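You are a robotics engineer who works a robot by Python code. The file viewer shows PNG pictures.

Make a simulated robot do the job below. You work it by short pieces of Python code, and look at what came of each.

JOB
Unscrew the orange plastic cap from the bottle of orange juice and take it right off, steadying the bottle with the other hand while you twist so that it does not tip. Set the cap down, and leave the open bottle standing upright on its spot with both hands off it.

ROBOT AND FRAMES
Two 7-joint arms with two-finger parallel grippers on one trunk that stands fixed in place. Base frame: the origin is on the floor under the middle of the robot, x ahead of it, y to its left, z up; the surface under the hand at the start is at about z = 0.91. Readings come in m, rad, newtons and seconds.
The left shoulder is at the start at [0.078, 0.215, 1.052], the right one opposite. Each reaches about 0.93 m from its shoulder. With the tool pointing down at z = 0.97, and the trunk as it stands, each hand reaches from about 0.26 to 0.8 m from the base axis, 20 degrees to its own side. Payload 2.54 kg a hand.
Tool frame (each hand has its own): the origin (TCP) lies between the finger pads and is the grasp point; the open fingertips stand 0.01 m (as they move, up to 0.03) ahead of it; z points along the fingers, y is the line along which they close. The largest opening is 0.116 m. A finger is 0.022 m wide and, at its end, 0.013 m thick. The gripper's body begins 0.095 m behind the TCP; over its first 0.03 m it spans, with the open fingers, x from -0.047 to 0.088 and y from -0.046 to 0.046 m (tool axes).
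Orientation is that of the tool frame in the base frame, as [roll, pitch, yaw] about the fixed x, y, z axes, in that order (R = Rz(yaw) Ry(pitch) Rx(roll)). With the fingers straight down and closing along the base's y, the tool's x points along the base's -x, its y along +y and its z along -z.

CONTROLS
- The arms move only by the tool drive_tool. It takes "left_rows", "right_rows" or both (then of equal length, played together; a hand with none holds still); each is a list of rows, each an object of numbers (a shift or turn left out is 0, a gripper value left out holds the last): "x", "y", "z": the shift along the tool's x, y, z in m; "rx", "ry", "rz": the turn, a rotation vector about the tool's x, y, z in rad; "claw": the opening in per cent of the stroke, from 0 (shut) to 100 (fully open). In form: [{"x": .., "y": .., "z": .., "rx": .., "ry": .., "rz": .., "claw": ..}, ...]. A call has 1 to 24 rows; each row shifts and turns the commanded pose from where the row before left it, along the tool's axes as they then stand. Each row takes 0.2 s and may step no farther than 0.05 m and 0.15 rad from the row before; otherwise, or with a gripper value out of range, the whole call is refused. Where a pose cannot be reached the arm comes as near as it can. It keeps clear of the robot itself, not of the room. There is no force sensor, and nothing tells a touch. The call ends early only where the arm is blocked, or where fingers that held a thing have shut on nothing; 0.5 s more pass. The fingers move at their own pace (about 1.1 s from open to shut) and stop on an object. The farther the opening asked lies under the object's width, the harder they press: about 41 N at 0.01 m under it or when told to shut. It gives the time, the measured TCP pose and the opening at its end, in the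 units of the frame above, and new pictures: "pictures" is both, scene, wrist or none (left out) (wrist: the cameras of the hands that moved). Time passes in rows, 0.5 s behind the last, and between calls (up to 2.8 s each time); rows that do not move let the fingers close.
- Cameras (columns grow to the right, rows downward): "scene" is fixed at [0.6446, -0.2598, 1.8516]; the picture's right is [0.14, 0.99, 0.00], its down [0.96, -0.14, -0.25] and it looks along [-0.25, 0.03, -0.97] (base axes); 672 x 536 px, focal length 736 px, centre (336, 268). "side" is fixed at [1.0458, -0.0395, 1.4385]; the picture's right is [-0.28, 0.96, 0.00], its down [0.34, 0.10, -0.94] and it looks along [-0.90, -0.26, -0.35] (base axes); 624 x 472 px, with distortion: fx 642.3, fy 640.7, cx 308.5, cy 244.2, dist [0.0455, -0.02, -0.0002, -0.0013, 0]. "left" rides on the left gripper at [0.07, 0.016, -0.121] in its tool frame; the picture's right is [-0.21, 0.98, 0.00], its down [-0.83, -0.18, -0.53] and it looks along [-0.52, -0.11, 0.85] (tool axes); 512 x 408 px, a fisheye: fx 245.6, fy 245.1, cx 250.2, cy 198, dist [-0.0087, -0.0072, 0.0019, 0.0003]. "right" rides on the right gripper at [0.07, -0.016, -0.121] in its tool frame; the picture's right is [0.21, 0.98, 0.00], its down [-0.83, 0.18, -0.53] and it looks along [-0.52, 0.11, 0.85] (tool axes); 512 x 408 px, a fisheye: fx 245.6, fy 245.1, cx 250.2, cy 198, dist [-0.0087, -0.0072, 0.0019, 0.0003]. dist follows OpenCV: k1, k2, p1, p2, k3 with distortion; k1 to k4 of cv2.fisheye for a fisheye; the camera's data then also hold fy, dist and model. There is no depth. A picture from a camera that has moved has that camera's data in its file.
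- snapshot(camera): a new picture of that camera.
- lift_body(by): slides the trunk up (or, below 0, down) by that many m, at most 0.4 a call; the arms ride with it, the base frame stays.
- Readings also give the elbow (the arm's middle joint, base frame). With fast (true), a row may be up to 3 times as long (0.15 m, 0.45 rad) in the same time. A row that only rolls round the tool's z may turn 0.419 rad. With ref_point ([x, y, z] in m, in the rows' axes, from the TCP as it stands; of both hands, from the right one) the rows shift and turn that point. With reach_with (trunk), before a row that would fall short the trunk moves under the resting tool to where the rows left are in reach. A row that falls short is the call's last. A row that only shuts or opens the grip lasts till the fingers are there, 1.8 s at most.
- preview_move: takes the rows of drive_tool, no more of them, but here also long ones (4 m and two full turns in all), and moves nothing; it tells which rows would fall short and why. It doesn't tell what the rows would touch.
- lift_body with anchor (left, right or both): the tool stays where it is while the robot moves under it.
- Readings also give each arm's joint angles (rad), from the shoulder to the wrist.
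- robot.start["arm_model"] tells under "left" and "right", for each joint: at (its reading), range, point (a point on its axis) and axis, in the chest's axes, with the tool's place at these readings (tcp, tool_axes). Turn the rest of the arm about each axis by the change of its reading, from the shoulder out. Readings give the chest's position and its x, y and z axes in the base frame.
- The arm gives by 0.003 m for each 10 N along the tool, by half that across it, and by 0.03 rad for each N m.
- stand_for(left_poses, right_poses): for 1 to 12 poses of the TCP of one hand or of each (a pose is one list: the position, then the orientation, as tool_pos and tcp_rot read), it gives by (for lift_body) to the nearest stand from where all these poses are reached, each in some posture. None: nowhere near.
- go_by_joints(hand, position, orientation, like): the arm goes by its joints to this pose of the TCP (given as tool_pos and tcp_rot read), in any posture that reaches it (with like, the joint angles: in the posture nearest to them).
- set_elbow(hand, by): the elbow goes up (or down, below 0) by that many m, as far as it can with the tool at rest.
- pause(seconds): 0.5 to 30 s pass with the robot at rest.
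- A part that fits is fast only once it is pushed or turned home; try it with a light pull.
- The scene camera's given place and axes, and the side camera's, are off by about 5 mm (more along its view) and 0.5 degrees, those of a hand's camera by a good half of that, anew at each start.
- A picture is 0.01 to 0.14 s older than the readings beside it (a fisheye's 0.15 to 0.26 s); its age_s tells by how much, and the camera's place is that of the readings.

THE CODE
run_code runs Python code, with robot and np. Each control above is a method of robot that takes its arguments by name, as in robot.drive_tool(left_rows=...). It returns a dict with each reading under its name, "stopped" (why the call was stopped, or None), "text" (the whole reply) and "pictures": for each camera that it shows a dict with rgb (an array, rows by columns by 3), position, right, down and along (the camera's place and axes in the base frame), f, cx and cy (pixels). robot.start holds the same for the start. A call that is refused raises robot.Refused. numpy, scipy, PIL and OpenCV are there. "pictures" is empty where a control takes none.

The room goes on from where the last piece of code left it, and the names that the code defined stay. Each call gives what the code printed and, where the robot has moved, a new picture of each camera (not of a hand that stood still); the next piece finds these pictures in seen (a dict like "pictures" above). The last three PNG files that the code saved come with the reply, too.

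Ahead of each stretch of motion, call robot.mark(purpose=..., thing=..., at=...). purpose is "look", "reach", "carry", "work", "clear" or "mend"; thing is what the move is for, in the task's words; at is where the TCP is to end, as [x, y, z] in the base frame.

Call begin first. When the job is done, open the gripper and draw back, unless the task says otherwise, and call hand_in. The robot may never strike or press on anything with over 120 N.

Request:
begin()

```text
The code runs in /workdir/runs/start0.
clock: 0.0
left_tool_pos: [0.4782, -0.0559, 1.2544]
left_tcp_rot: [-3.141, 0.001, 3.141]
left_grip_width: 0.116
left_joint angles: [2.506, -0.049, -1.827, 0.799, -0.672, 2.011, -2.21]
left_elbow: [0.2905, 0.1752, 1.3324]
right_tool_pos: [0.3677, -0.4172, 1.2544]
right_tcp_rot: [3.141, 0.001, 3.139]
right_grip_width: 0.1161
right_joint angles: [2.524, -0.302, 1.524, 1.361, 0.677, 2.011, 1.847]
right_elbow: [0.2745, -0.1317, 1.3277]
trunk travel left (down, up): [-0.289, 0.0]
chest position: [0.0478, 0.0001, 1.0533]
chest axes: [[1.0, 0.0, 0.0], [0.0, 1.0, 0.0], [0.0, 0.0, 1.0]]
at 0 s; pictures: scene, right, left, side
```

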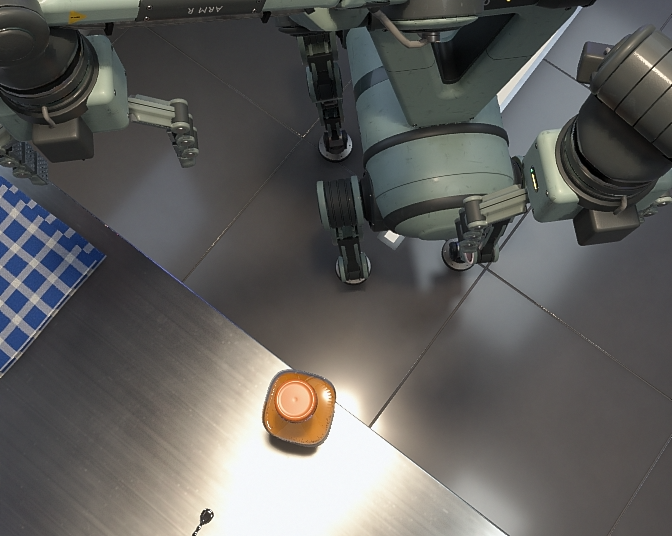

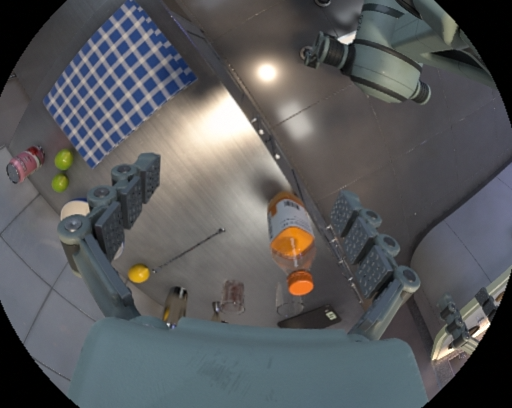

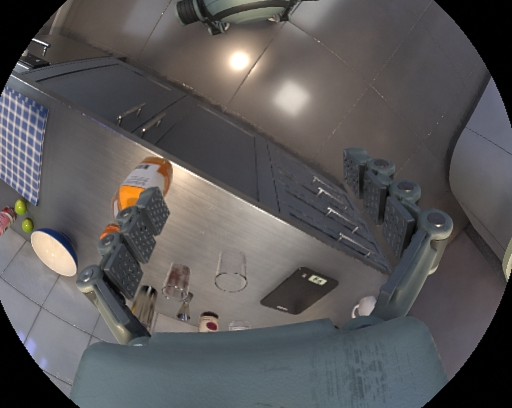

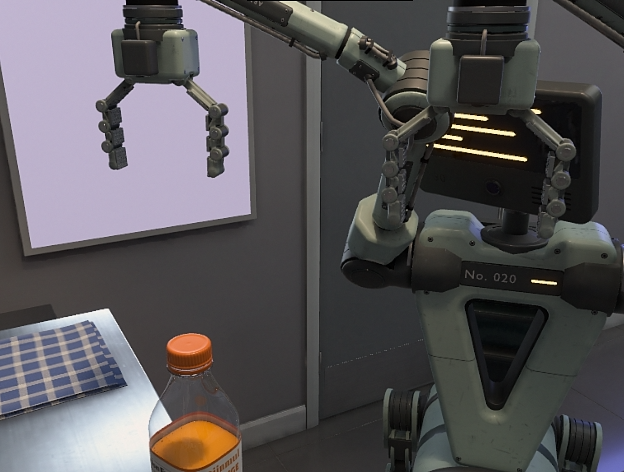

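```python
import numpy as np, cv2, json
from PIL import Image
S=robot.start
print(S.keys())
print(S['text'])
for k,p in S['pictures'].items():
    print(k,{a:(b if a!='rgb' else b.shape) for a,b in p.items()})
print(json.dumps(S['arm_model'],default=lambda o:o.tolist()))
def save(p,name,box=None,s=2):
    im=Image.fromarray(p['rgb'])
    if box: im=im.crop(box)
    im=im.resize((int(im.width*s),int(im.height*s)),Image.LANCZOS); im.save(name)
P=S['pictures']
save(P['scene'],'a.png',(230,340,370,480),7)
save(P['side'],'b.png',(120,310,280,472),6)
save(P['right'],'c.png',(220,170,360,330),6)
```

```text
dict_keys(['stopped', 'text', 'clock', 'left_tool_pos', 'left_tcp_rot', 'left_grip_width', 'left_joint angles', 'left_elbow', 'right_tool_pos', 'right_tcp_rot', 'right_grip_width', 'right_joint angles', 'right_elbow', 'trunk travel left (down, up)', 'chest position', 'chest axes', 'pictures', 'arm_model'])
clock: 0.0
left_tool_pos: [0.4782, -0.0559, 1.2544]
left_tcp_rot: [-3.141, 0.001, 3.141]
left_grip_width: 0.116
left_joint angles: [2.506, -0.049, -1.827, 0.799, -0.672, 2.011, -2.21]
left_elbow: [0.2905, 0.1752, 1.3324]
right_tool_pos: [0.3677, -0.4172, 1.2544]
right_tcp_rot: [3.141, 0.001, 3.139]
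right_grip_width: 0.1161
right_joint angles: [2.524, -0.302, 1.524, 1.361, 0.677, 2.011, 1.847]
right_elbow: [0.2745, -0.1317, 1.3277]
trunk travel left (down, up): [-0.289, 0.0]
chest position: [0.0478, 0.0001, 1.0533]
chest axes: [[1.0, 0.0, 0.0], [0.0, 1.0, 0.0], [0.0, 0.0, 1.0]]
scene {'position': array([ 0.6446, -0.2598,  1.8516]), 'right': array([0.1394, 0.9902, 0.    ]), 'down': array([ 0.9587, -0.135 , -0.2503]), 'along': array([-0.2479,  0.0349, -0.9682]), 'f': 736.3, 'cx': 336.0, 'cy': 268.0, 'age_s': 0.122, 'rgb': (536, 672, 3)}
right {'position': array([ 0.2964, -0.4328,  1.3746]), 'right': array([-0.2154,  0.9765,  0.0013]), 'down': array([0.8252, 0.1813, 0.5351]), 'along': array([ 0.5222,  0.1163, -0.8448]), 'f': 245.6, 'cx': 250.2, 'cy': 198.0, 'fy': 245.1, 'dist': array([-0.0087, -0.0072,  0.0019,  0.0003]), 'model': 'fisheye', 'age_s': 0.173, 'rgb': (408, 512, 3)}
left {'position': array([ 0.4068, -0.0406,  1.375 ]), 'right': array([ 0.2161,  0.9764, -0.0011]), 'down': array([ 0.8254, -0.182 ,  0.5344]), 'along': array([ 0.5216, -0.1164, -0.8452]), 'f': 245.6, 'cx': 250.2, 'cy': 198.0, 'fy': 245.1, 'dist': array([-0.0087, -0.0072,  0.0019,  0.0003]), 'model': 'fisheye', 'age_s': 0.189, 'rgb': (408, 512, 3)}
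side {'position': array([ 1.0458, -0.0395,  1.4385]), 'right': array([-0.2784,  0.9605,  0.    ]), 'down': array([ 0.3384,  0.0981, -0.9359]), 'along': array([-0.8989, -0.2605, -0.3523]), 'f': 642.3, 'cx': 308.5, 'cy': 244.2, 'fy': 640.7, 'dist': array([ 0.0455, -0.02  , -0.0002, -0.0013,  0.    ]), 'model': 'radial', 'age_s': 0.113, 'rgb': (472, 624, 3)}
{"left": {"at": [2.50664, -0.04922, -1.82684, 0.79919, -0.67265, 2.00992, -2.20889], "range": [[-1.15192, 2.96706], [-0.40143, 2.56563], [-2.56563, 2.56563], [0.03491, 2.51327], [-2.86234, 2.86234], [-2.00713, 2.00713], [-3.00197, 3.00197]], "point": [[0.03, 0.1506, 0.0], [0.03, 0.215, 0.0], [0.0922, 0.2098, 0.0844], [0.2409, 0.1784, 0.2777], [0.3055, 0.1121, 0.3382], [0.4301, -0.0559, 0.4366], [0.4302, -0.0559, 0.3816]], "axis": [[0.0, -1.0, 0.0], [-0.8051, 0.0, 0.5931], [-0.5924, 0.0492, -0.8042], [0.7863, 0.2529, -0.5637], [-0.539, 0.7269, -0.4256], [0.8033, 0.5956, 0.0001], [-0.0004, 0.0004, 1.0]], "slides": [false, false, false, false, false, false, false], "tcp": [0.4302, -0.056, 0.2016], "tool_axes": [[-1.0, 0.0001, -0.0004], [0.0001, 1.0, -0.0004], [0.0004, -0.0004, -1.0]]}, "right": {"at": [2.52427, -0.30229, 1.52402, 1.36171, 0.67701, 2.00992, 1.84586], "range": [[-1.15192, 2.96706], [-0.40143, 2.56563], [-2.56563, 2.56563], [0.03491, 2.51327], [-2.86234, 2.86234], [-2.00713, 2.00713], [-3.00197, 3.00197]], "point": [[0.03, -0.1506, 0.0], [0.03, -0.215, 0.0], [0.088, -0.1837, 0.0817], [0.2261, -0.1299, 0.2778], [0.2631, -0.2149, 0.3382], [0.32, -0.4162, 0.4365], [0.32, -0.4162, 0.3815]], "axis": [[0.0, -1.0, 0.0], [0.8154, 0.0, -0.5789], [0.5527, 0.2977, 0.7784], [0.8226, -0.0446, -0.5669], [0.2459, -0.871, 0.4253], [0.9624, 0.2717, 0.0001], [0.0001, -0.0001, -1.0]], "slides": [false, false, false, false, false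, false, false], "tcp": [0.32, -0.4163, 0.2016], "tool_axes": [[-1.0, -0.0001, -0.0001], [-0.0001, 1.0, -0.0001], [0.0001, -0.0001, -1.0]]}}
at 0 s; pictures: a.png, b.png, c.png
```

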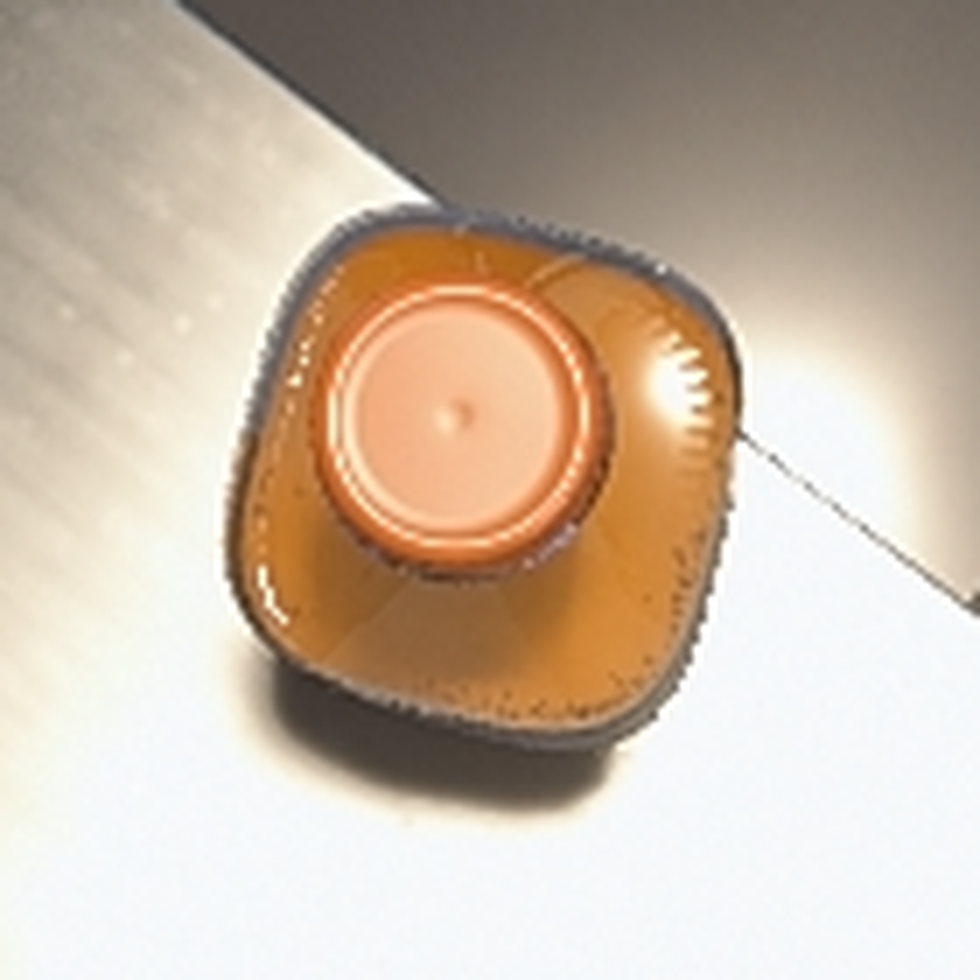

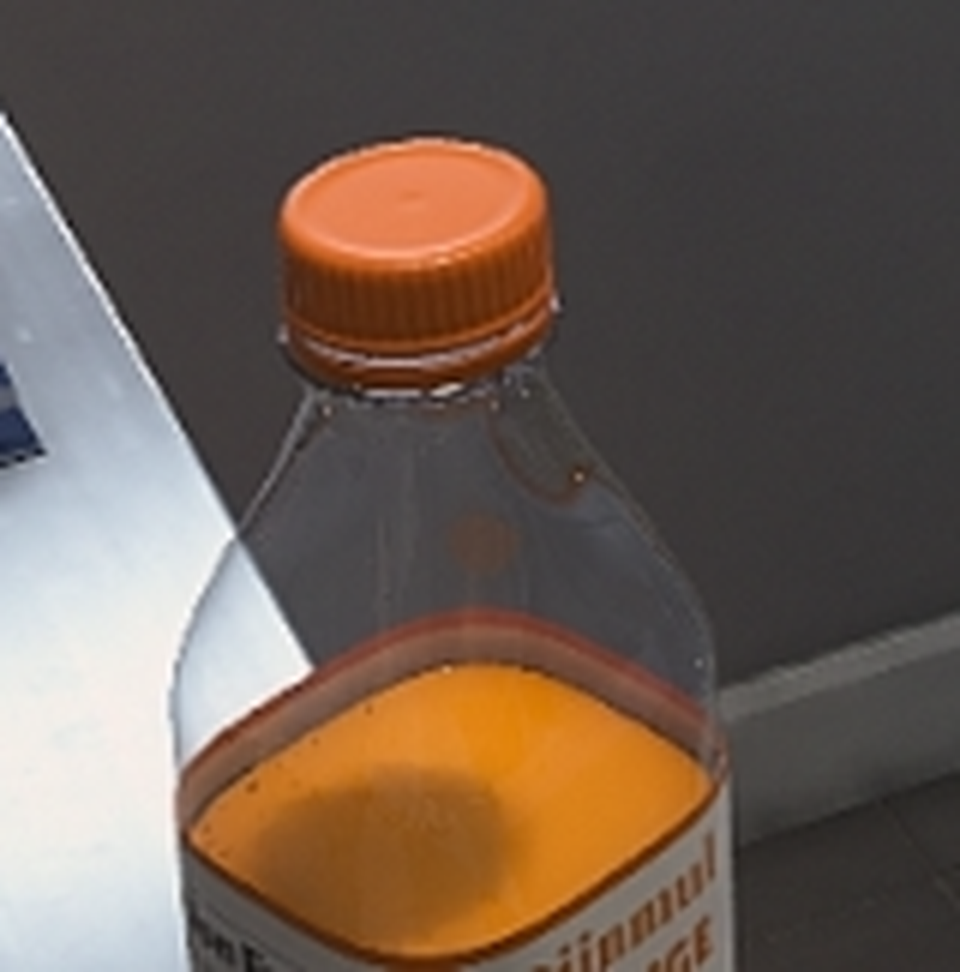

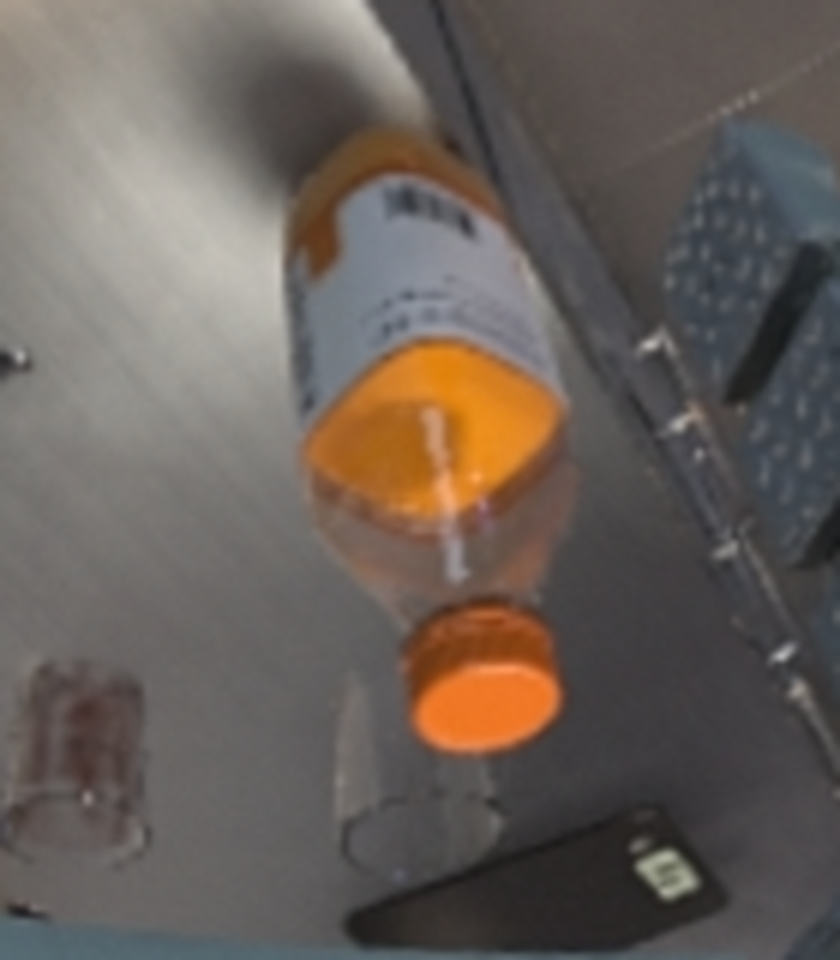

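```python
from scipy.spatial.transform import Rotation as Rot
def Kmat(p): return np.array([[p['f'],0,p['cx']],[0,p.get('fy',p['f']),p['cy']],[0,0,1.]])
def Rc(p): return np.array([p['right'],p['down'],p['along']]).T
def ray(p,u,v):
    pt=np.array([[[u,v]]],float); m=p.get('model')
    if m=='fisheye': n=cv2.fisheye.undistortPoints(pt,Kmat(p),np.array(p['dist']))[0,0]
    elif m: n=cv2.undistortPoints(pt,Kmat(p),np.array(p['dist']))[0,0]
    else: n=np.array([(u-p['cx'])/p['f'],(v-p['cy'])/p['f']])
    d=Rc(p)@np.array([n[0],n[1],1]); return np.array(p['position']),d/np.linalg.norm(d)
def proj(p,X):
    X=np.atleast_2d(X); c=(X-p['position'])@Rc(p); m=p.get('model')
    if m=='fisheye':
        r=np.hypot(c[:,0],c[:,1]); th=np.arctan2(r,c[:,2]); k=p['dist']
        td=th*(1+k[0]*th**2+k[1]*th**4+k[2]*th**6+k[3]*th**8)
        return np.c_[p['cx']+p['f']*td*c[:,0]/r,p['cy']+p['fy']*td*c[:,1]/r]
    d=np.array(p['dist']) if m else np.zeros(5)
    return cv2.projectPoints(c.reshape(-1,1,3),np.zeros(3),np.zeros(3),Kmat(p),d)[0][:,0]
def tri(rs):
    A=np.zeros((3,3));b=np.zeros(3)
    for o,d in rs:
        M=np.eye(3)-np.outer(d,d);A+=M;b+=M@o
    X=np.linalg.solve(A,b)
    return X,[np.round(np.linalg.norm(np.cross(X-o,d)),4) for o,d in rs]
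def onz(p,u,v,z):
    o,d=ray(p,u,v); return o+d*(z-o[2])/d[2]
np.set_printoptions(precision=4,suppress=True)
r1=ray(P['scene'],230+456/7-.5,340+414/7-.5); r2=ray(P['side'],120+412/6-.5,310+198/6-.5); r3=ray(P['right'],220+487/6-.5,170+704/6-.5)
print(tri([r1,r2,r3])); print(tri([r1,r2]),tri([r1,r3]),tri([r2,r3]))
def ortho(p,z,x0=0.2,x1=1.2,y0=-1.0,y1=0.4,res=0.0015):
    xs=np.arange(x1,x0,-res); ys=np.arange(y1,y0,-res)
    XX,YY=np.meshgrid(xs,ys,indexing='ij')
    uv=proj(p,np.c_[XX.ravel(),YY.ravel(),np.full(XX.size,z)]).reshape(*XX.shape,2).astype(np.float32)
    im=cv2.remap(p['rgb'],uv[...,0],uv[...,1],cv2.INTER_CUBIC)
    for x in np.arange(np.ceil(x0*10)/10,x1,0.1):
        r=int((x1-x)/res); cv2.line(im,(0,r),(im.shape[1],r),(0,255,0),1); cv2.putText(im,'%.1f'%x,(2,r-2),0,0.4,(255,255,0))
    for y in np.arange(np.ceil(y0*10)/10,y1,0.1):
        c=int((y1-y)/res); cv2.line(im,(c,0),(c,im.shape[0]),(0,255,0),1); cv2.putText(im,'%.1f'%y,(c+2,12),0,0.4,(255,255,0))
    return im
Image.fromarray(ortho(P['left'],0.91)).save('a.png')
Image.fromarray(ortho(P['right'],0.91)).save('b.png')
Image.fromarray(ortho(P['scene'],0.91)).save('c.png')
```

```text
(array([ 0.5822, -0.2895,  1.147 ]), [np.float64(0.0032), np.float64(0.0027), np.float64(0.0018)])
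(array([ 0.5842, -0.2887,  1.1502]), [np.float64(0.0023), np.float64(0.0023)]) (array([ 0.584 , -0.2896,  1.1438]), [np.float64(0.0016), np.float64(0.0016)]) (array([ 0.5787, -0.2898,  1.1473]), [np.float64(0.0007), np.float64(0.0007)])
at 0 s; pictures: a.png, b.png, c.png
```

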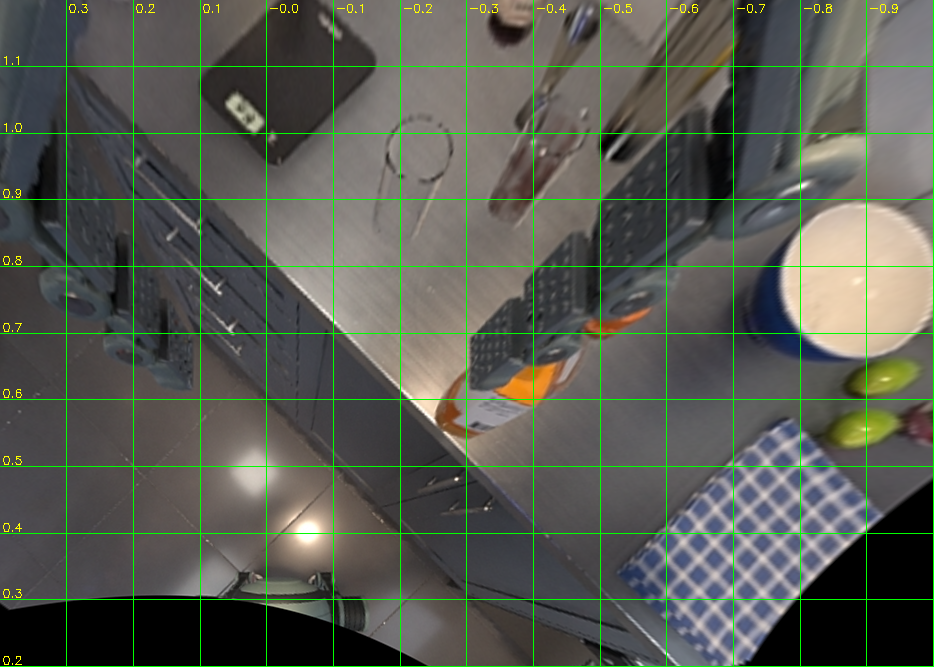

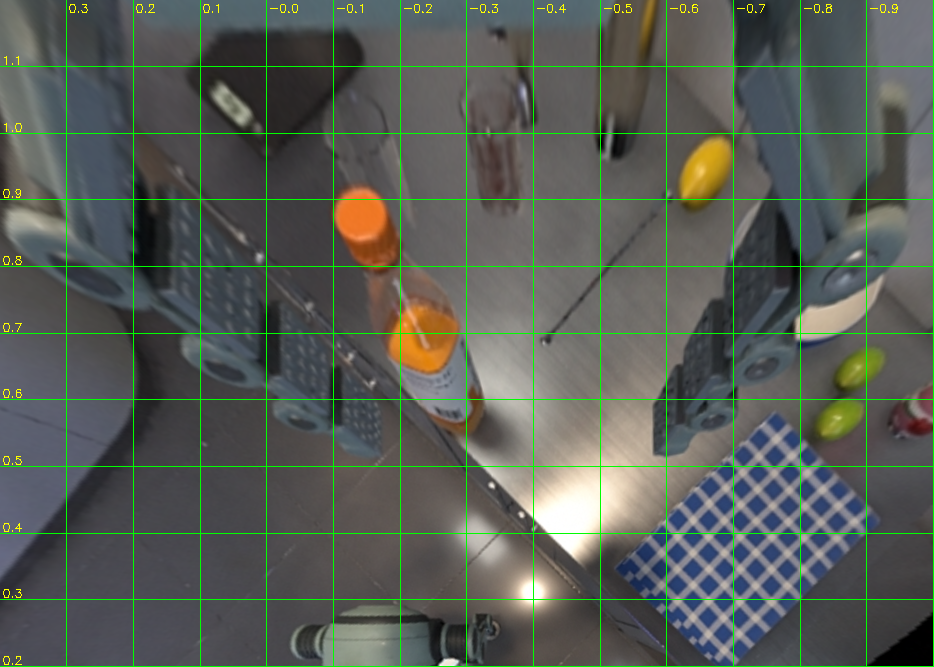

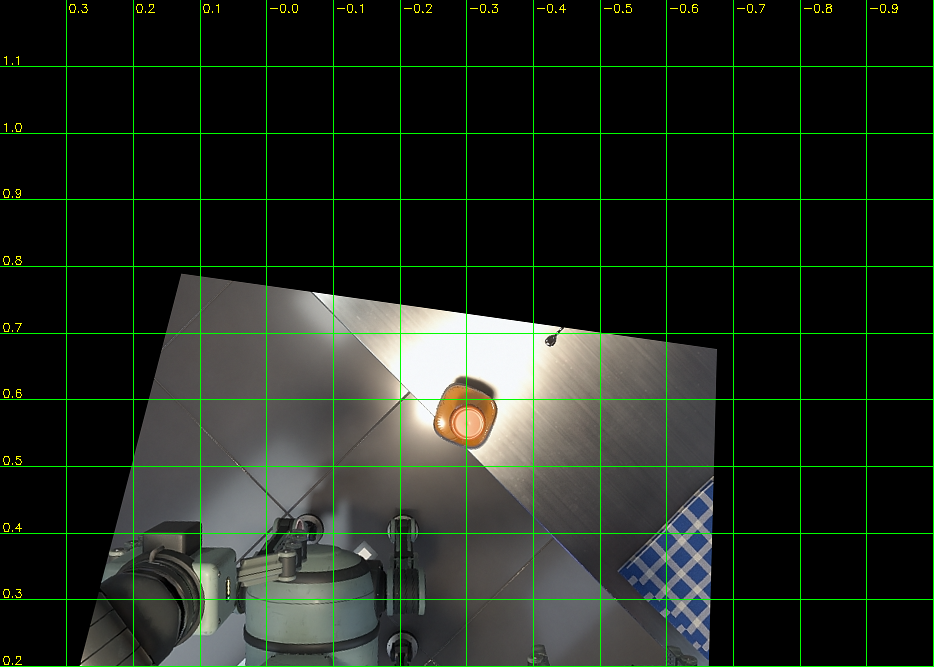

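```python
def avgshot(cam,n=6):
    ps=[robot.snapshot(camera=cam)['pictures'][cam] for _ in range(n)]
    p=dict(ps[-1]); p['rgb']=np.mean([q['rgb'].astype(float) for q in ps],0).round().astype(np.uint8); return p
P0={c:avgshot(c,4) for c in ['scene','side','left','right']}
# outline of the body in the scene picture
ol=np.array([(400,205),(470,212),(560,232),(660,265),(715,310),(742,390),(735,490),(715,590),(685,675),(640,735),(570,752),(480,740),(380,712),(290,672),(240,615),(225,540),(238,450),(262,360),(295,275),(340,222)],float)
ol=ol/7+[230-.5,340-.5]
from scipy.optimize import least_squares
for z in (1.04,1.06):
    W=np.array([onz(P['scene'],u,v,z)[:2] for u,v in ol])
    def res(q):
        c,s=np.cos(q[2]),np.sin(q[2]); d=W-q[:2]; a=d@[c,s]; b=d@[-s,c]
        return (np.abs(a/q[3])**q[5]+np.abs(b/q[4])**q[5])**(1/q[5])-1
    o=least_squares(res,[.58,-.29,-.38,.037,.037,4]); print(z,o.x,np.degrees(o.x[2]),np.abs(o.fun).max())
# table height from towel corner / spoon end
save(P0['left'],'a.png',(80,130,200,260),7)
save(P0['side'],'b.png',(80,20,260,200),5)
save(P0['side'],'c.png',(0,290,260,472),4)
AM=S['arm_model']; CH=np.array(S['chest position'])
def fk(hand,q,pts=False):
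    m=AM[hand]; R=np.eye(3); t=np.zeros(3); out=[]
    for i in range(7):
        p=np.array(m['point'][i]); a=np.array(m['axis'][i]); a=a/np.linalg.norm(a)
        out.append(R@p+t+CH)
        Ri=Rot.from_rotvec(a*(q[i]-m['at'][i])).as_matrix()
        t=t+R@(p-Ri@p); R=R@Ri
    X=R@np.array(m['tcp'])+t+CH; RR=R@np.array(m['tool_axes']).T
    return (X,RR,np.array(out)) if pts else (X,RR)
def ik(hand,X,R,q0,w=0.003):
    rg=np.array(AM[hand]['range']); q0=np.clip(q0,rg[:,0]+1e-4,rg[:,1]-1e-4)
    def f(q):
        x,r=fk(hand,q); return np.r_[x-X,0.3*Rot.from_matrix(R.T@r).as_rotvec(),w*(q-q0)]
    o=least_squares(f,q0,bounds=(rg[:,0],rg[:,1])); return o.x,np.linalg.norm(o.fun[:6])
```

```text
1.04 [ 0.5858 -0.2921 -0.3714  0.0389  0.0383  3.4292] -21.278954888296468 0.032405222301312264
1.06 [ 0.5873 -0.2913 -0.3714  0.038   0.0373  3.4292] -21.27894916313416 0.03240525188176102
at 0 s; pictures: a.png, b.png, c.png
```

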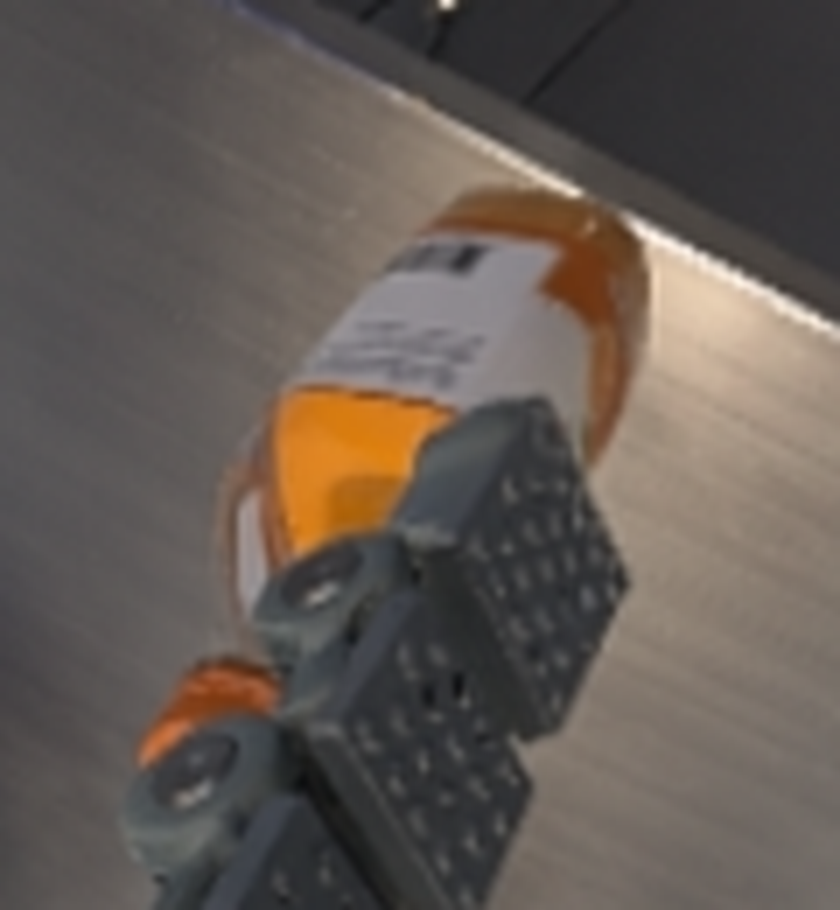

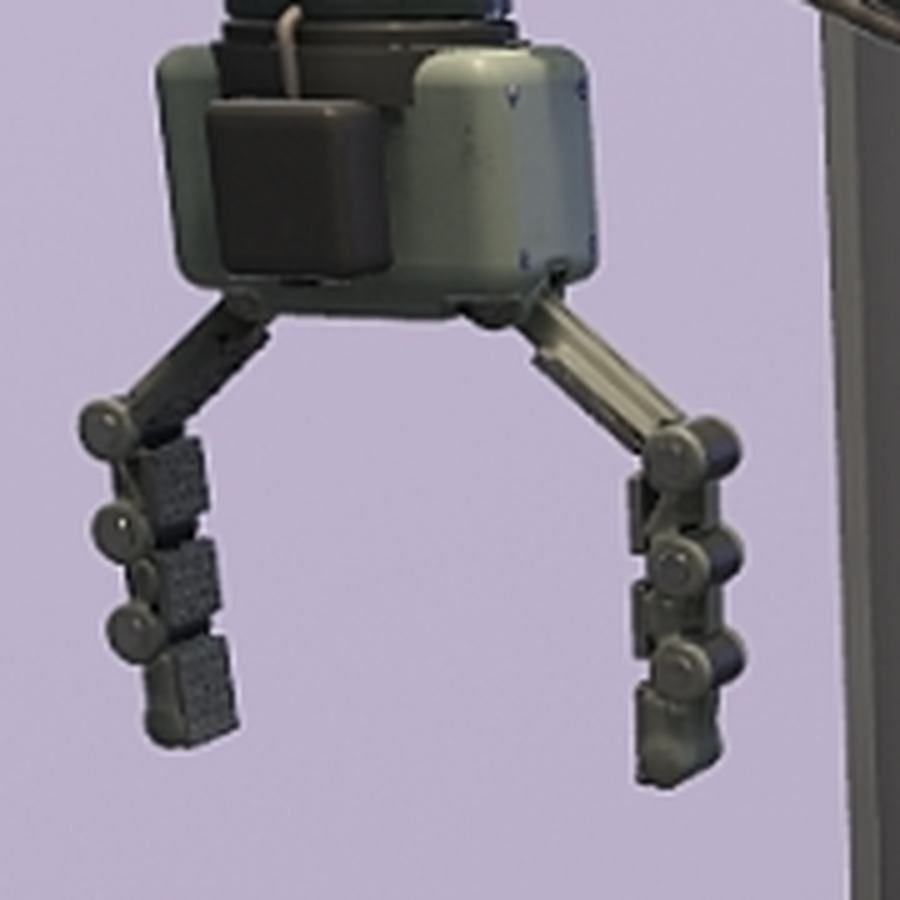

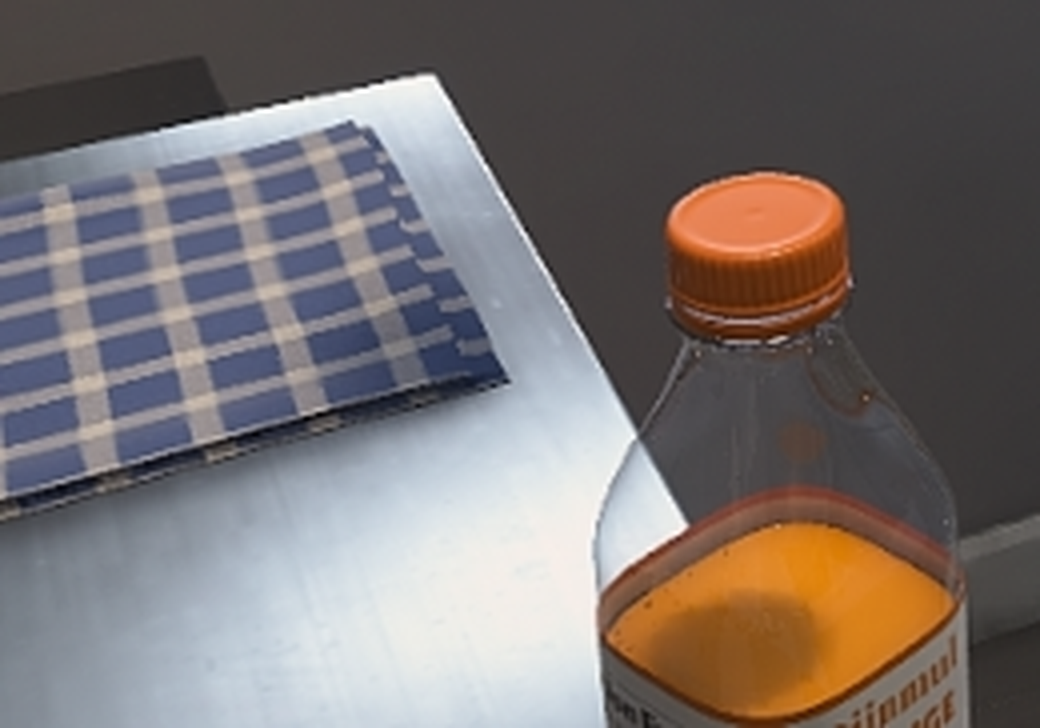

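```python
def Rof(r): return Rot.from_euler('xyz',r).as_matrix()
def rpy(R): return Rot.from_matrix(R).as_euler('xyz')
def Rside(az,pitch=0,camup=True):
    a,p=np.radians(az),np.radians(pitch)
    z=np.array([np.cos(a)*np.cos(p),np.sin(a)*np.cos(p),-np.sin(p)])
    y=np.array([-np.sin(a),np.cos(a),0])*(-1 if camup else 1)
    return np.array([np.cross(y,z),y,z]).T
def Rdown(yaw): return Rot.from_euler('z',yaw,degrees=True).as_matrix()@np.diag([-1.,1,-1])
def mkrows(X0,R0,poses):
    rows=[]
    for p in poses:
        X,R=p[0],p[1]; d=R0.T@(X-X0); r=Rot.from_matrix(R0.T@R).as_rotvec()
        row=dict(zip(['x','y','z','rx','ry','rz'],[float(v) for v in np.r_[d,r]]))
        if len(p)>2 and p[2] is not None: row['claw']=float(p[2])
        rows.append(row); X0,R0=X,R
    return rows
B=np.array([0.582,-0.290,0])
XL,RL=np.array(S['left_tool_pos']),Rof(S['left_tcp_rot']); XR,RR=np.array(S['right_tool_pos']),Rof(S['right_tcp_rot'])
qL=np.array(S['left_joint angles']); qR=np.array(S['right_joint angles'])
from scipy.spatial.transform import Slerp
for az in (-21.3,-111.3):
  for pitch in (0,20):
    for up in (True,False):
        R=Rside(az,pitch,up); G=B+[0,0,1.0]; pre=G-0.09*R[:,2]
        sl=Slerp([0,1],Rot.from_matrix([RL,R])); q=qL.copy(); em=0
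        for t in np.linspace(0,1,15):
            q,e=ik('left',XL+(pre-XL)*t,sl(t).as_matrix(),q); em=max(em,e)
        q,e=ik('left',G,R,q)
        print(az,pitch,up,q.round(2),round(em,4),round(e,4),fk('left',q,True)[2][3])
        try: print('   ',robot.preview_move(left_rows=mkrows(XL,RL,[(pre,R),(G,R)]))['text'])
        except robot.Refused as ex: print(ex)
for yaw in (0,-30,-60):
    R=Rdown(yaw); G=B+[0,0,1.2]
    q,e=ik('right',G,R,qR); print(yaw,q,e)
    print(robot.preview_move(right_rows=mkrows(XR,RR,[(G,R),(G-[0,0,.04],R)]))['text'])
print(tri([ray(P['scene'],106,256),ray(P['side'],511/4-.5,290+381/4-.5),ray(P['right'],198,79)]))
```

```text
-21.3 0 True [ 2.13 -0.4  -2.14  1.6   0.43 -1.3  -0.84] 0.0 0.0 [0.3519 0.0628 1.2103]
    every row is in reach
-21.3 0 False [ 2.13 -0.4  -2.15  1.6  -2.71  1.3  -0.83] 0.0 0.0 [0.3517 0.0628 1.2106]
    left hand would fall short: row 1, 2 (row 1: the arm would meet the other arm; short by 0.207 m and 1.012 rad; another posture of the arm reaches the last pose; with reach_with the robot looks for a place from which the rows are in reach)
-21.3 20 True [ 2.37 -0.4  -2.14  1.55  0.94 -0.9  -1.01] 0.0002 0.0 [0.3058 0.0628 1.2718]
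    left hand would fall short: row 1 (row 1: the arm would meet the robot's body; short by 0.091 m and 0.855 rad; another posture of the arm reaches the last pose; with reach_with the robot looks for a place from which the rows are in reach)
-21.3 20 False [ 2.37 -0.4  -2.14  1.56 -2.2   0.9  -1.01] 0.0 0.0 [0.3057 0.0628 1.272 ]
    left hand would fall short: row 1, 2 (row 1: the arm would meet the other arm; short by 0.167 m and 0.698 rad; another posture of the arm reaches the last pose; with reach_with the robot looks for a place from which the rows are in reach)
-111.3 0 True [ 1.51 -0.09 -1.64  0.74  0.05  1.11 -1.67] 0.0 0.0 [0.4241 0.1653 1.0302]
    every row is in reach
-111.3 0 False [ 1.69 -0.15 -2.13  0.74 -2.5  -1.18 -1.88] 0.1265 0.0 [0.4204 0.1476 1.0845]
    left hand would fall short: row 1, 2 (row 1: joint 7 at its end (1 is at the shoulder); short by 0.117 m and 0.855 rad; another posture of the arm reaches the last pose; with reach_with the robot looks for a place from which the rows are in reach)
-111.3 20 True [ 1.7  -0.11 -1.77  0.75 -0.13  1.11 -1.45] 0.0 0.0 [0.4212 0.1561 1.0923]
    every row is in reach
-111.3 20 False [ 1.9  -0.22 -2.35  0.75 -2.55 -1.17 -1.71] 0.163 0.0 [0.4022 0.124  1.1504]
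    left hand would fall short: row 1, 2 (row 1: joint 7 at its end (1 is at the shoulder); short by 0.114 m and 0.838 rad; another posture of the arm reaches the last pose; with reach_with the robot looks for a place from which the rows are in reach)
0 [ 2.3244 -0.3201  1.8136  0.9149  0.9941  2.0071  2.5056] 7.924135492037477e-05
every row is in reach
-30 [ 2.313  -0.335   1.7791  0.9408  1.016   2.0071  3.002 ] 0.003708324483999065
right hand would fall short: row 2 (row 2: the arm would meet the robot's body; short by 0.009 m and 0.0 rad; another posture of the arm reaches the last pose; with reach_with the robot looks for a place from which the rows are in reach)
-60 [ 2.1525 -0.4014  1.417   1.2486  1.1942  2.0071  3.002 ] 0.09646252192787748
right hand would fall short: row 1, 2 (row 1: joint 2, 6, 7 at its end (1 is at the shoulder); short by 0.075 m and 0.314 rad; another posture of the arm reaches the last pose; with reach_with the robot looks for a place from which the rows are in reach)
(array([ 0.3472, -0.519 ,  0.9181]), [np.float64(0.0042), np.float64(0.0036), np.float64(0.0014)])
at 0 s; pictures: scene, side
```

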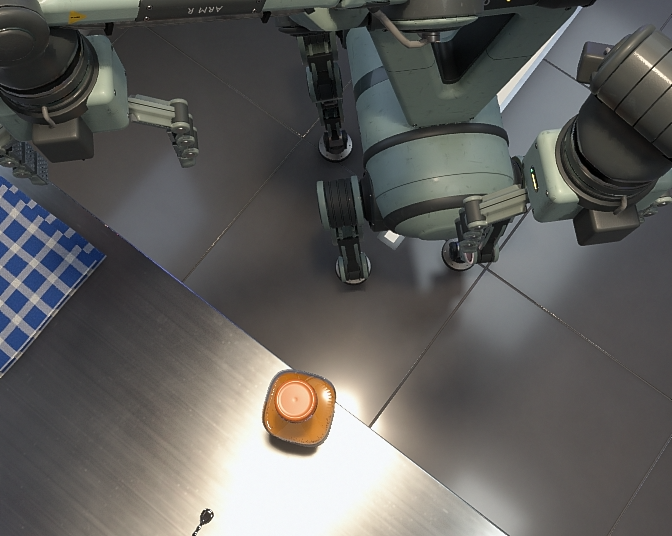

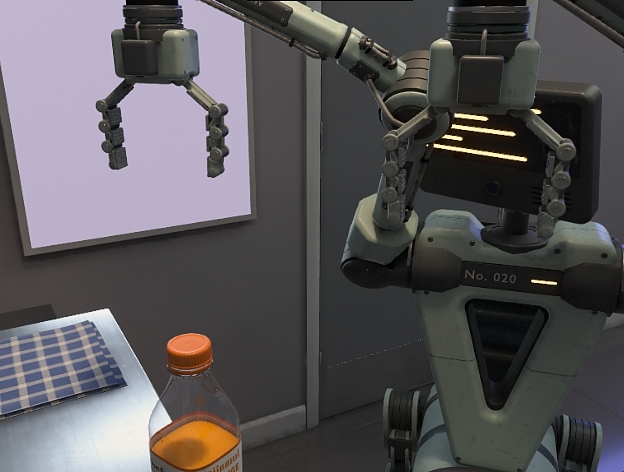

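```python
def bez(Ps,t):
    Ps=[np.array(p,float) for p in Ps]
    while len(Ps)>1: Ps=[a+(b-a)*t for a,b in zip(Ps[:-1],Ps[1:])]
    return Ps[0]
def ease(n,r=3):
    v=np.array([min(1,(i+1)/(r+.5),(n-i)/(r+.5)) for i in range(n)]); return np.cumsum(v)/v.sum()
def path(Ps,R0,R1,n,rot=(0,1),claw=None,r=3):
    ts=np.linspace(0,1,300); pts=np.array([bez(Ps,t) for t in ts]); L=np.r_[0,np.cumsum(np.linalg.norm(np.diff(pts,axis=0),axis=1))]
    sl=Slerp([0,1],Rot.from_matrix([R0,R1])); out=[]
    for s in ease(n,r):
        X=bez(Ps,np.interp(s*L[-1],L,ts)); u=float(np.clip((s-rot[0])/(rot[1]-rot[0]),0,1))
        out.append((X,sl(u).as_matrix(),None if claw is None else claw[0]+(claw[1]-claw[0])*min(1,s)))
    return out
def stat(rows): return max(np.linalg.norm([r['x'],r['y'],r['z']]) for r in rows),max(np.linalg.norm([r['rx'],r['ry'],r['rz']]) for r in rows)
RG=Rside(-111.3,0,True); GL=B+[0,0,1.005]; preL=GL-0.09*RG[:,2]
pl=path([XL,[0.56,-0.05,1.17],preL-0.13*RG[:,2],preL],RL,RG,20,rot=(0,0.9))
RC=Rdown(-18); preR=B+[0,0,1.205]
pr=path([XR,preR+[0,0,0.05],preR],RR,RC,20,claw=(100,54))
rl,rr=mkrows(XL,RL,pl),mkrows(XR,RR,pr); print(stat(rl),stat(rr))
print(robot.preview_move(left_rows=mkrows(XL,RL,pl+[(GL,RG),(GL,RG)]),right_rows=mkrows(XR,RR,pr+[(preR,RC),(B+[0,0,1.16],RC)]))['text'])
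G=B+[0,0,1.16]
seq=[(preR,RC),(G,RC)]+[(G,Rdown(-18+a)) for a in (80,160,240,300,320)]+[(G+[0,0,.04],Rdown(302)),(np.array([.54,-.47,1.17]),Rdown(302)),(np.array([.54,-.47,.945]),Rdown(302))]
print(robot.preview_move(left_rows=mkrows(XL,RL,[(preL,RG)]+[(GL,RG)]*(len(seq)-1)),right_rows=mkrows(XR,RR,seq))['text'])
q=qL.copy()
for X,R,_ in pl:
    q,e=ik('left',X,R,q); pts=fk('left',q,True)[2]; print(X,q.round(2),round(e,4),pts[3].round(2),pts[5].round(2))
```

```text
(np.float64(0.021216360658696462), np.float64(0.12084432784224182)) (np.float64(0.015212598837411105), np.float64(0.017876913219835124))
every row is in reach
every row is in reach
[ 0.4824 -0.0556  1.25  ] [ 2.49 -0.05 -1.83  0.79 -0.66  2.01 -2.2 ] 0.0 [0.29 0.18 1.33] [ 0.49 -0.05  1.48]
[ 0.4906 -0.0553  1.2411] [ 2.45 -0.04 -1.84  0.76 -0.63  2.01 -2.17] 0.0 [0.3  0.18 1.32] [ 0.51 -0.04  1.48]
[ 0.5027 -0.0554  1.2275] [ 2.39 -0.04 -1.84  0.73 -0.59  2.   -2.13] 0.0 [0.32 0.18 1.31] [ 0.54 -0.03  1.46]
[ 0.5163 -0.0562  1.2112] [ 2.33 -0.03 -1.84  0.69 -0.55  2.   -2.09] 0.0 [0.34 0.19 1.29] [ 0.57 -0.01  1.44]
[ 0.5294 -0.0578  1.1947] [ 2.26 -0.02 -1.83  0.65 -0.51  1.99 -2.05] 0.0 [0.35 0.19 1.27] [0.6  0.   1.41]
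[ 0.5421 -0.0602  1.1779] [ 2.2  -0.01 -1.83  0.62 -0.46  1.97 -2.  ] 0.0 [0.36 0.19 1.25] [0.62 0.02 1.38]
[ 0.5544 -0.0634  1.1609] [ 2.13 -0.   -1.82  0.59 -0.42  1.95 -1.96] 0.0 [0.38 0.2  1.23] [0.65 0.03 1.36]
[ 0.5662 -0.0675  1.1437] [ 2.06  0.01 -1.81  0.56 -0.37  1.93 -1.92] 0.0 [0.39 0.2  1.21] [0.67 0.04 1.32]
[ 0.5775 -0.0725  1.1265] [ 2.    0.02 -1.79  0.54 -0.33  1.9  -1.88] 0.0 [0.4  0.2  1.19] [0.69 0.05 1.29]
[ 0.5882 -0.0787  1.1092] [ 1.93  0.03 -1.78  0.52 -0.28  1.86 -1.84] 0.0 [0.41 0.2  1.17] [0.71 0.06 1.25]
[ 0.5982 -0.0862  1.0921] [ 1.87  0.03 -1.76  0.51 -0.24  1.81 -1.8 ] 0.0 [0.41 0.21 1.15] [0.72 0.07 1.22]
[ 0.6073 -0.0951  1.0751] [ 1.81  0.04 -1.74  0.52 -0.2   1.76 -1.77] 0.0 [0.42 0.21 1.13] [0.73 0.08 1.18]
[ 0.6152 -0.106   1.0587] [ 1.75  0.05 -1.72  0.53 -0.15  1.7  -1.73] 0.0 [0.42 0.21 1.11] [0.73 0.08 1.14]
[ 0.6214 -0.1189  1.0431] [ 1.69  0.07 -1.7   0.56 -0.11  1.62 -1.71] 0.0 [0.43 0.22 1.09] [0.74 0.08 1.11]
[ 0.6255 -0.1344  1.0292] [ 1.63  0.08 -1.68  0.61 -0.06  1.53 -1.68] 0.0 [0.43 0.22 1.07] [0.73 0.07 1.07]
[ 0.6267 -0.1522  1.0178] [ 1.58  0.1  -1.65  0.68 -0.01  1.42 -1.66] 0.0 [0.43 0.23 1.05] [0.72 0.06 1.04]
[ 0.6247 -0.1717  1.0099] [ 1.52  0.12 -1.63  0.76  0.04  1.3  -1.65] 0.0 [0.43 0.24 1.04] [0.71 0.05 1.01]
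[ 0.6206 -0.189   1.0062] [ 1.52  0.08 -1.63  0.75  0.04  1.27 -1.66] 0.0 [0.43 0.22 1.03] [0.71 0.03 1.01]
[ 0.6168 -0.2005  1.0051] [ 1.52  0.07 -1.63  0.75  0.04  1.26 -1.66] 0.0 [0.43 0.22 1.03] [0.7  0.02 1.01]
[ 0.6147 -0.2061  1.005 ] [ 1.52  0.06 -1.63  0.76  0.04  1.24 -1.66] 0.0 [0.43 0.22 1.03] [0.7  0.01 1.01]
at 0 s; pictures: scene, side
```

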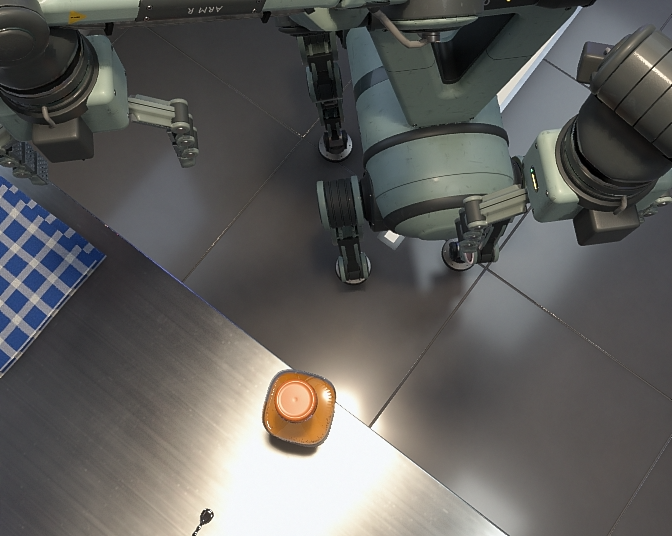

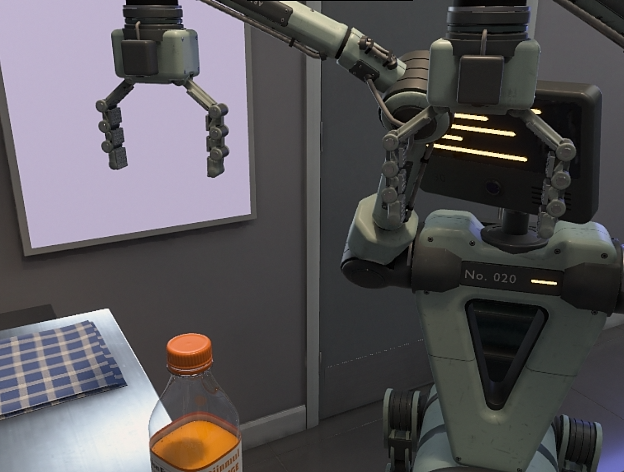

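```python
robot.mark(purpose='reach',thing='bottle of orange juice and its cap',at=GL.tolist())
o=robot.drive_tool(left_rows=rl,right_rows=rr); print(o['text'])
CL=(pl[-1][0],pl[-1][1]); CR=(pr[-1][0],pr[-1][1]); print(CL[0],rpy(CL[1]),CR[0],rpy(CR[1]))
```

```text
clock: 4.5
left_tool_pos: [0.6164, -0.2057, 1.0051]
left_tcp_rot: [1.685, -1.57, -0.488]
left_grip_width: 0.116
left_joint angles: [1.517, 0.061, -1.632, 0.761, 0.038, 1.241, -1.656]
left_elbow: [0.4276, 0.2161, 1.0308]
right_tool_pos: [0.5808, -0.2881, 1.2058]
right_tcp_rot: [-3.138, -0.001, 2.836]
right_grip_width: 0.0634
right_joint angles: [2.421, -0.283, 2.039, 0.895, 0.82, 1.946, 2.887]
right_elbow: [0.3135, -0.1326, 1.3022]
left joints allow a turn about the tool's z of: [1.571, -4.887]
right joints allow a turn about the tool's z of: [0.175, -6.109]
trunk travel left (down, up): [-0.289, 0.0]
chest position: [0.0485, -0.0001, 1.0532]
chest axes: [[1.0, 0.0, 0.0003], [0.0, 1.0, 0.0001], [-0.0003, -0.0001, 1.0]]
solution.py:74: UserWarning: Gimbal lock detected. Setting third angle to zero since it is not possible to uniquely determine all angles.
[ 0.6147 -0.2061  1.005 ] [ 1.199  -1.5708  0.    ] [ 0.582 -0.29   1.205] [3.1416 0.     2.8274]
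at 4 s; pictures: scene, right, left, side
```

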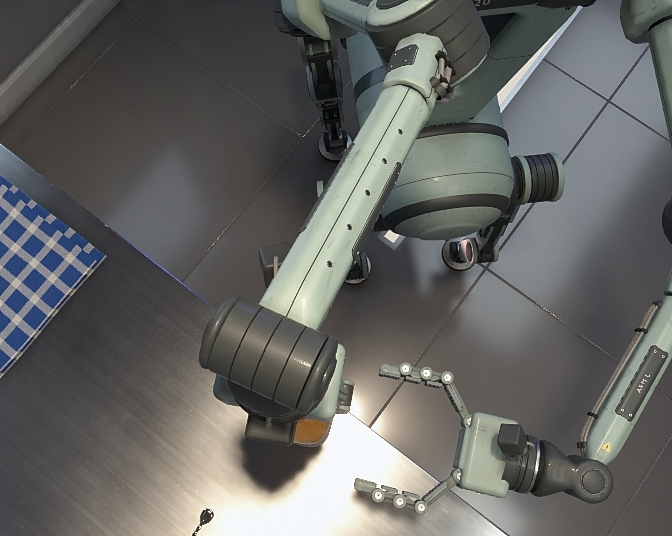

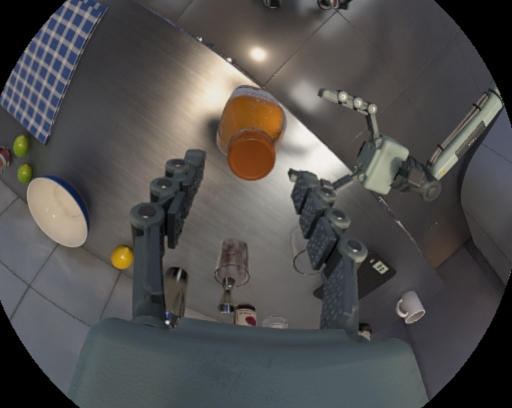

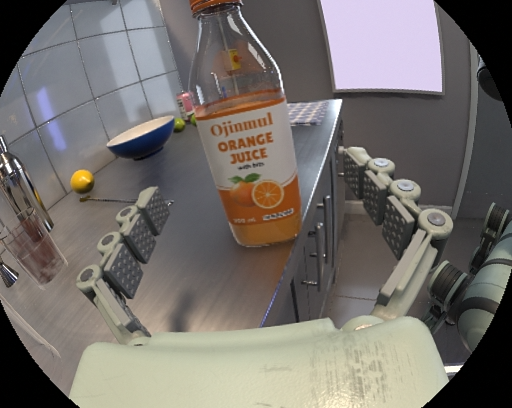

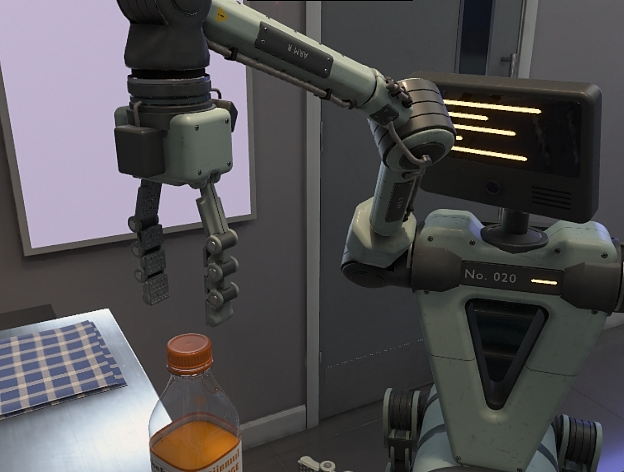

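```python
P1={c:avgshot(c,3) for c in ['scene','side','left','right']}
print(robot.snapshot(camera='side')['text'])
def sup(c,z,a=0.038,ang=-21.3,n=3.43):
    t=np.linspace(0,2*np.pi,73); x=a*np.sign(np.cos(t))*np.abs(np.cos(t))**(2/n); y=a*np.sign(np.sin(t))*np.abs(np.sin(t))**(2/n)
    A=np.radians(ang); return np.c_[c[0]+x*np.cos(A)-y*np.sin(A),c[1]+x*np.sin(A)+y*np.cos(A),np.full(73,z)]
def circ(c,z,r): return sup(c,z,r,0,2)
def over(p,name,box,s,curves,cols=None):
    im=np.array(Image.fromarray(p['rgb']).crop(box).resize((int((box[2]-box[0])*s),int((box[3]-box[1])*s)),Image.LANCZOS))
    for i,c in enumerate(curves):
        uv=(proj(p,np.array(c))+.5-box[:2])*s
        cv2.polylines(im,[np.round(uv).astype(np.int32)],False,(0,255,0) if cols is None else cols[i],1)
    Image.fromarray(im).save(name)
def pads(X,R,w,tip):
    return [np.array([X+R@[x,sg*w/2,z] for x,z in [(-.011,tip-.02),(-.011,tip),(.011,tip),(.011,tip-.02)]]) for sg in (-1,1)]
cv=[sup(B,z) for z in (0.925,1.005,1.055)]+[circ(B,1.147,.02),circ(B,1.130,.02)]
pR=pads(np.array(o['right_tool_pos']),Rof(o['right_tcp_rot']),o['right_grip_width'],0.025)
pL=pads(np.array(o['left_tool_pos']),Rof(o['left_tcp_rot']),o['left_grip_width'],0.01)
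over(P1['left'],'a.png',(120,0,390,270),4,cv+pL)
over(P1['right'],'b.png',(170,70,330,220),7,cv+pR)
over(P1['side'],'c.png',(120,250,270,420),6,cv+pR)
```

```text
taken
at 4 s; pictures: a.png, b.png, c.png
```

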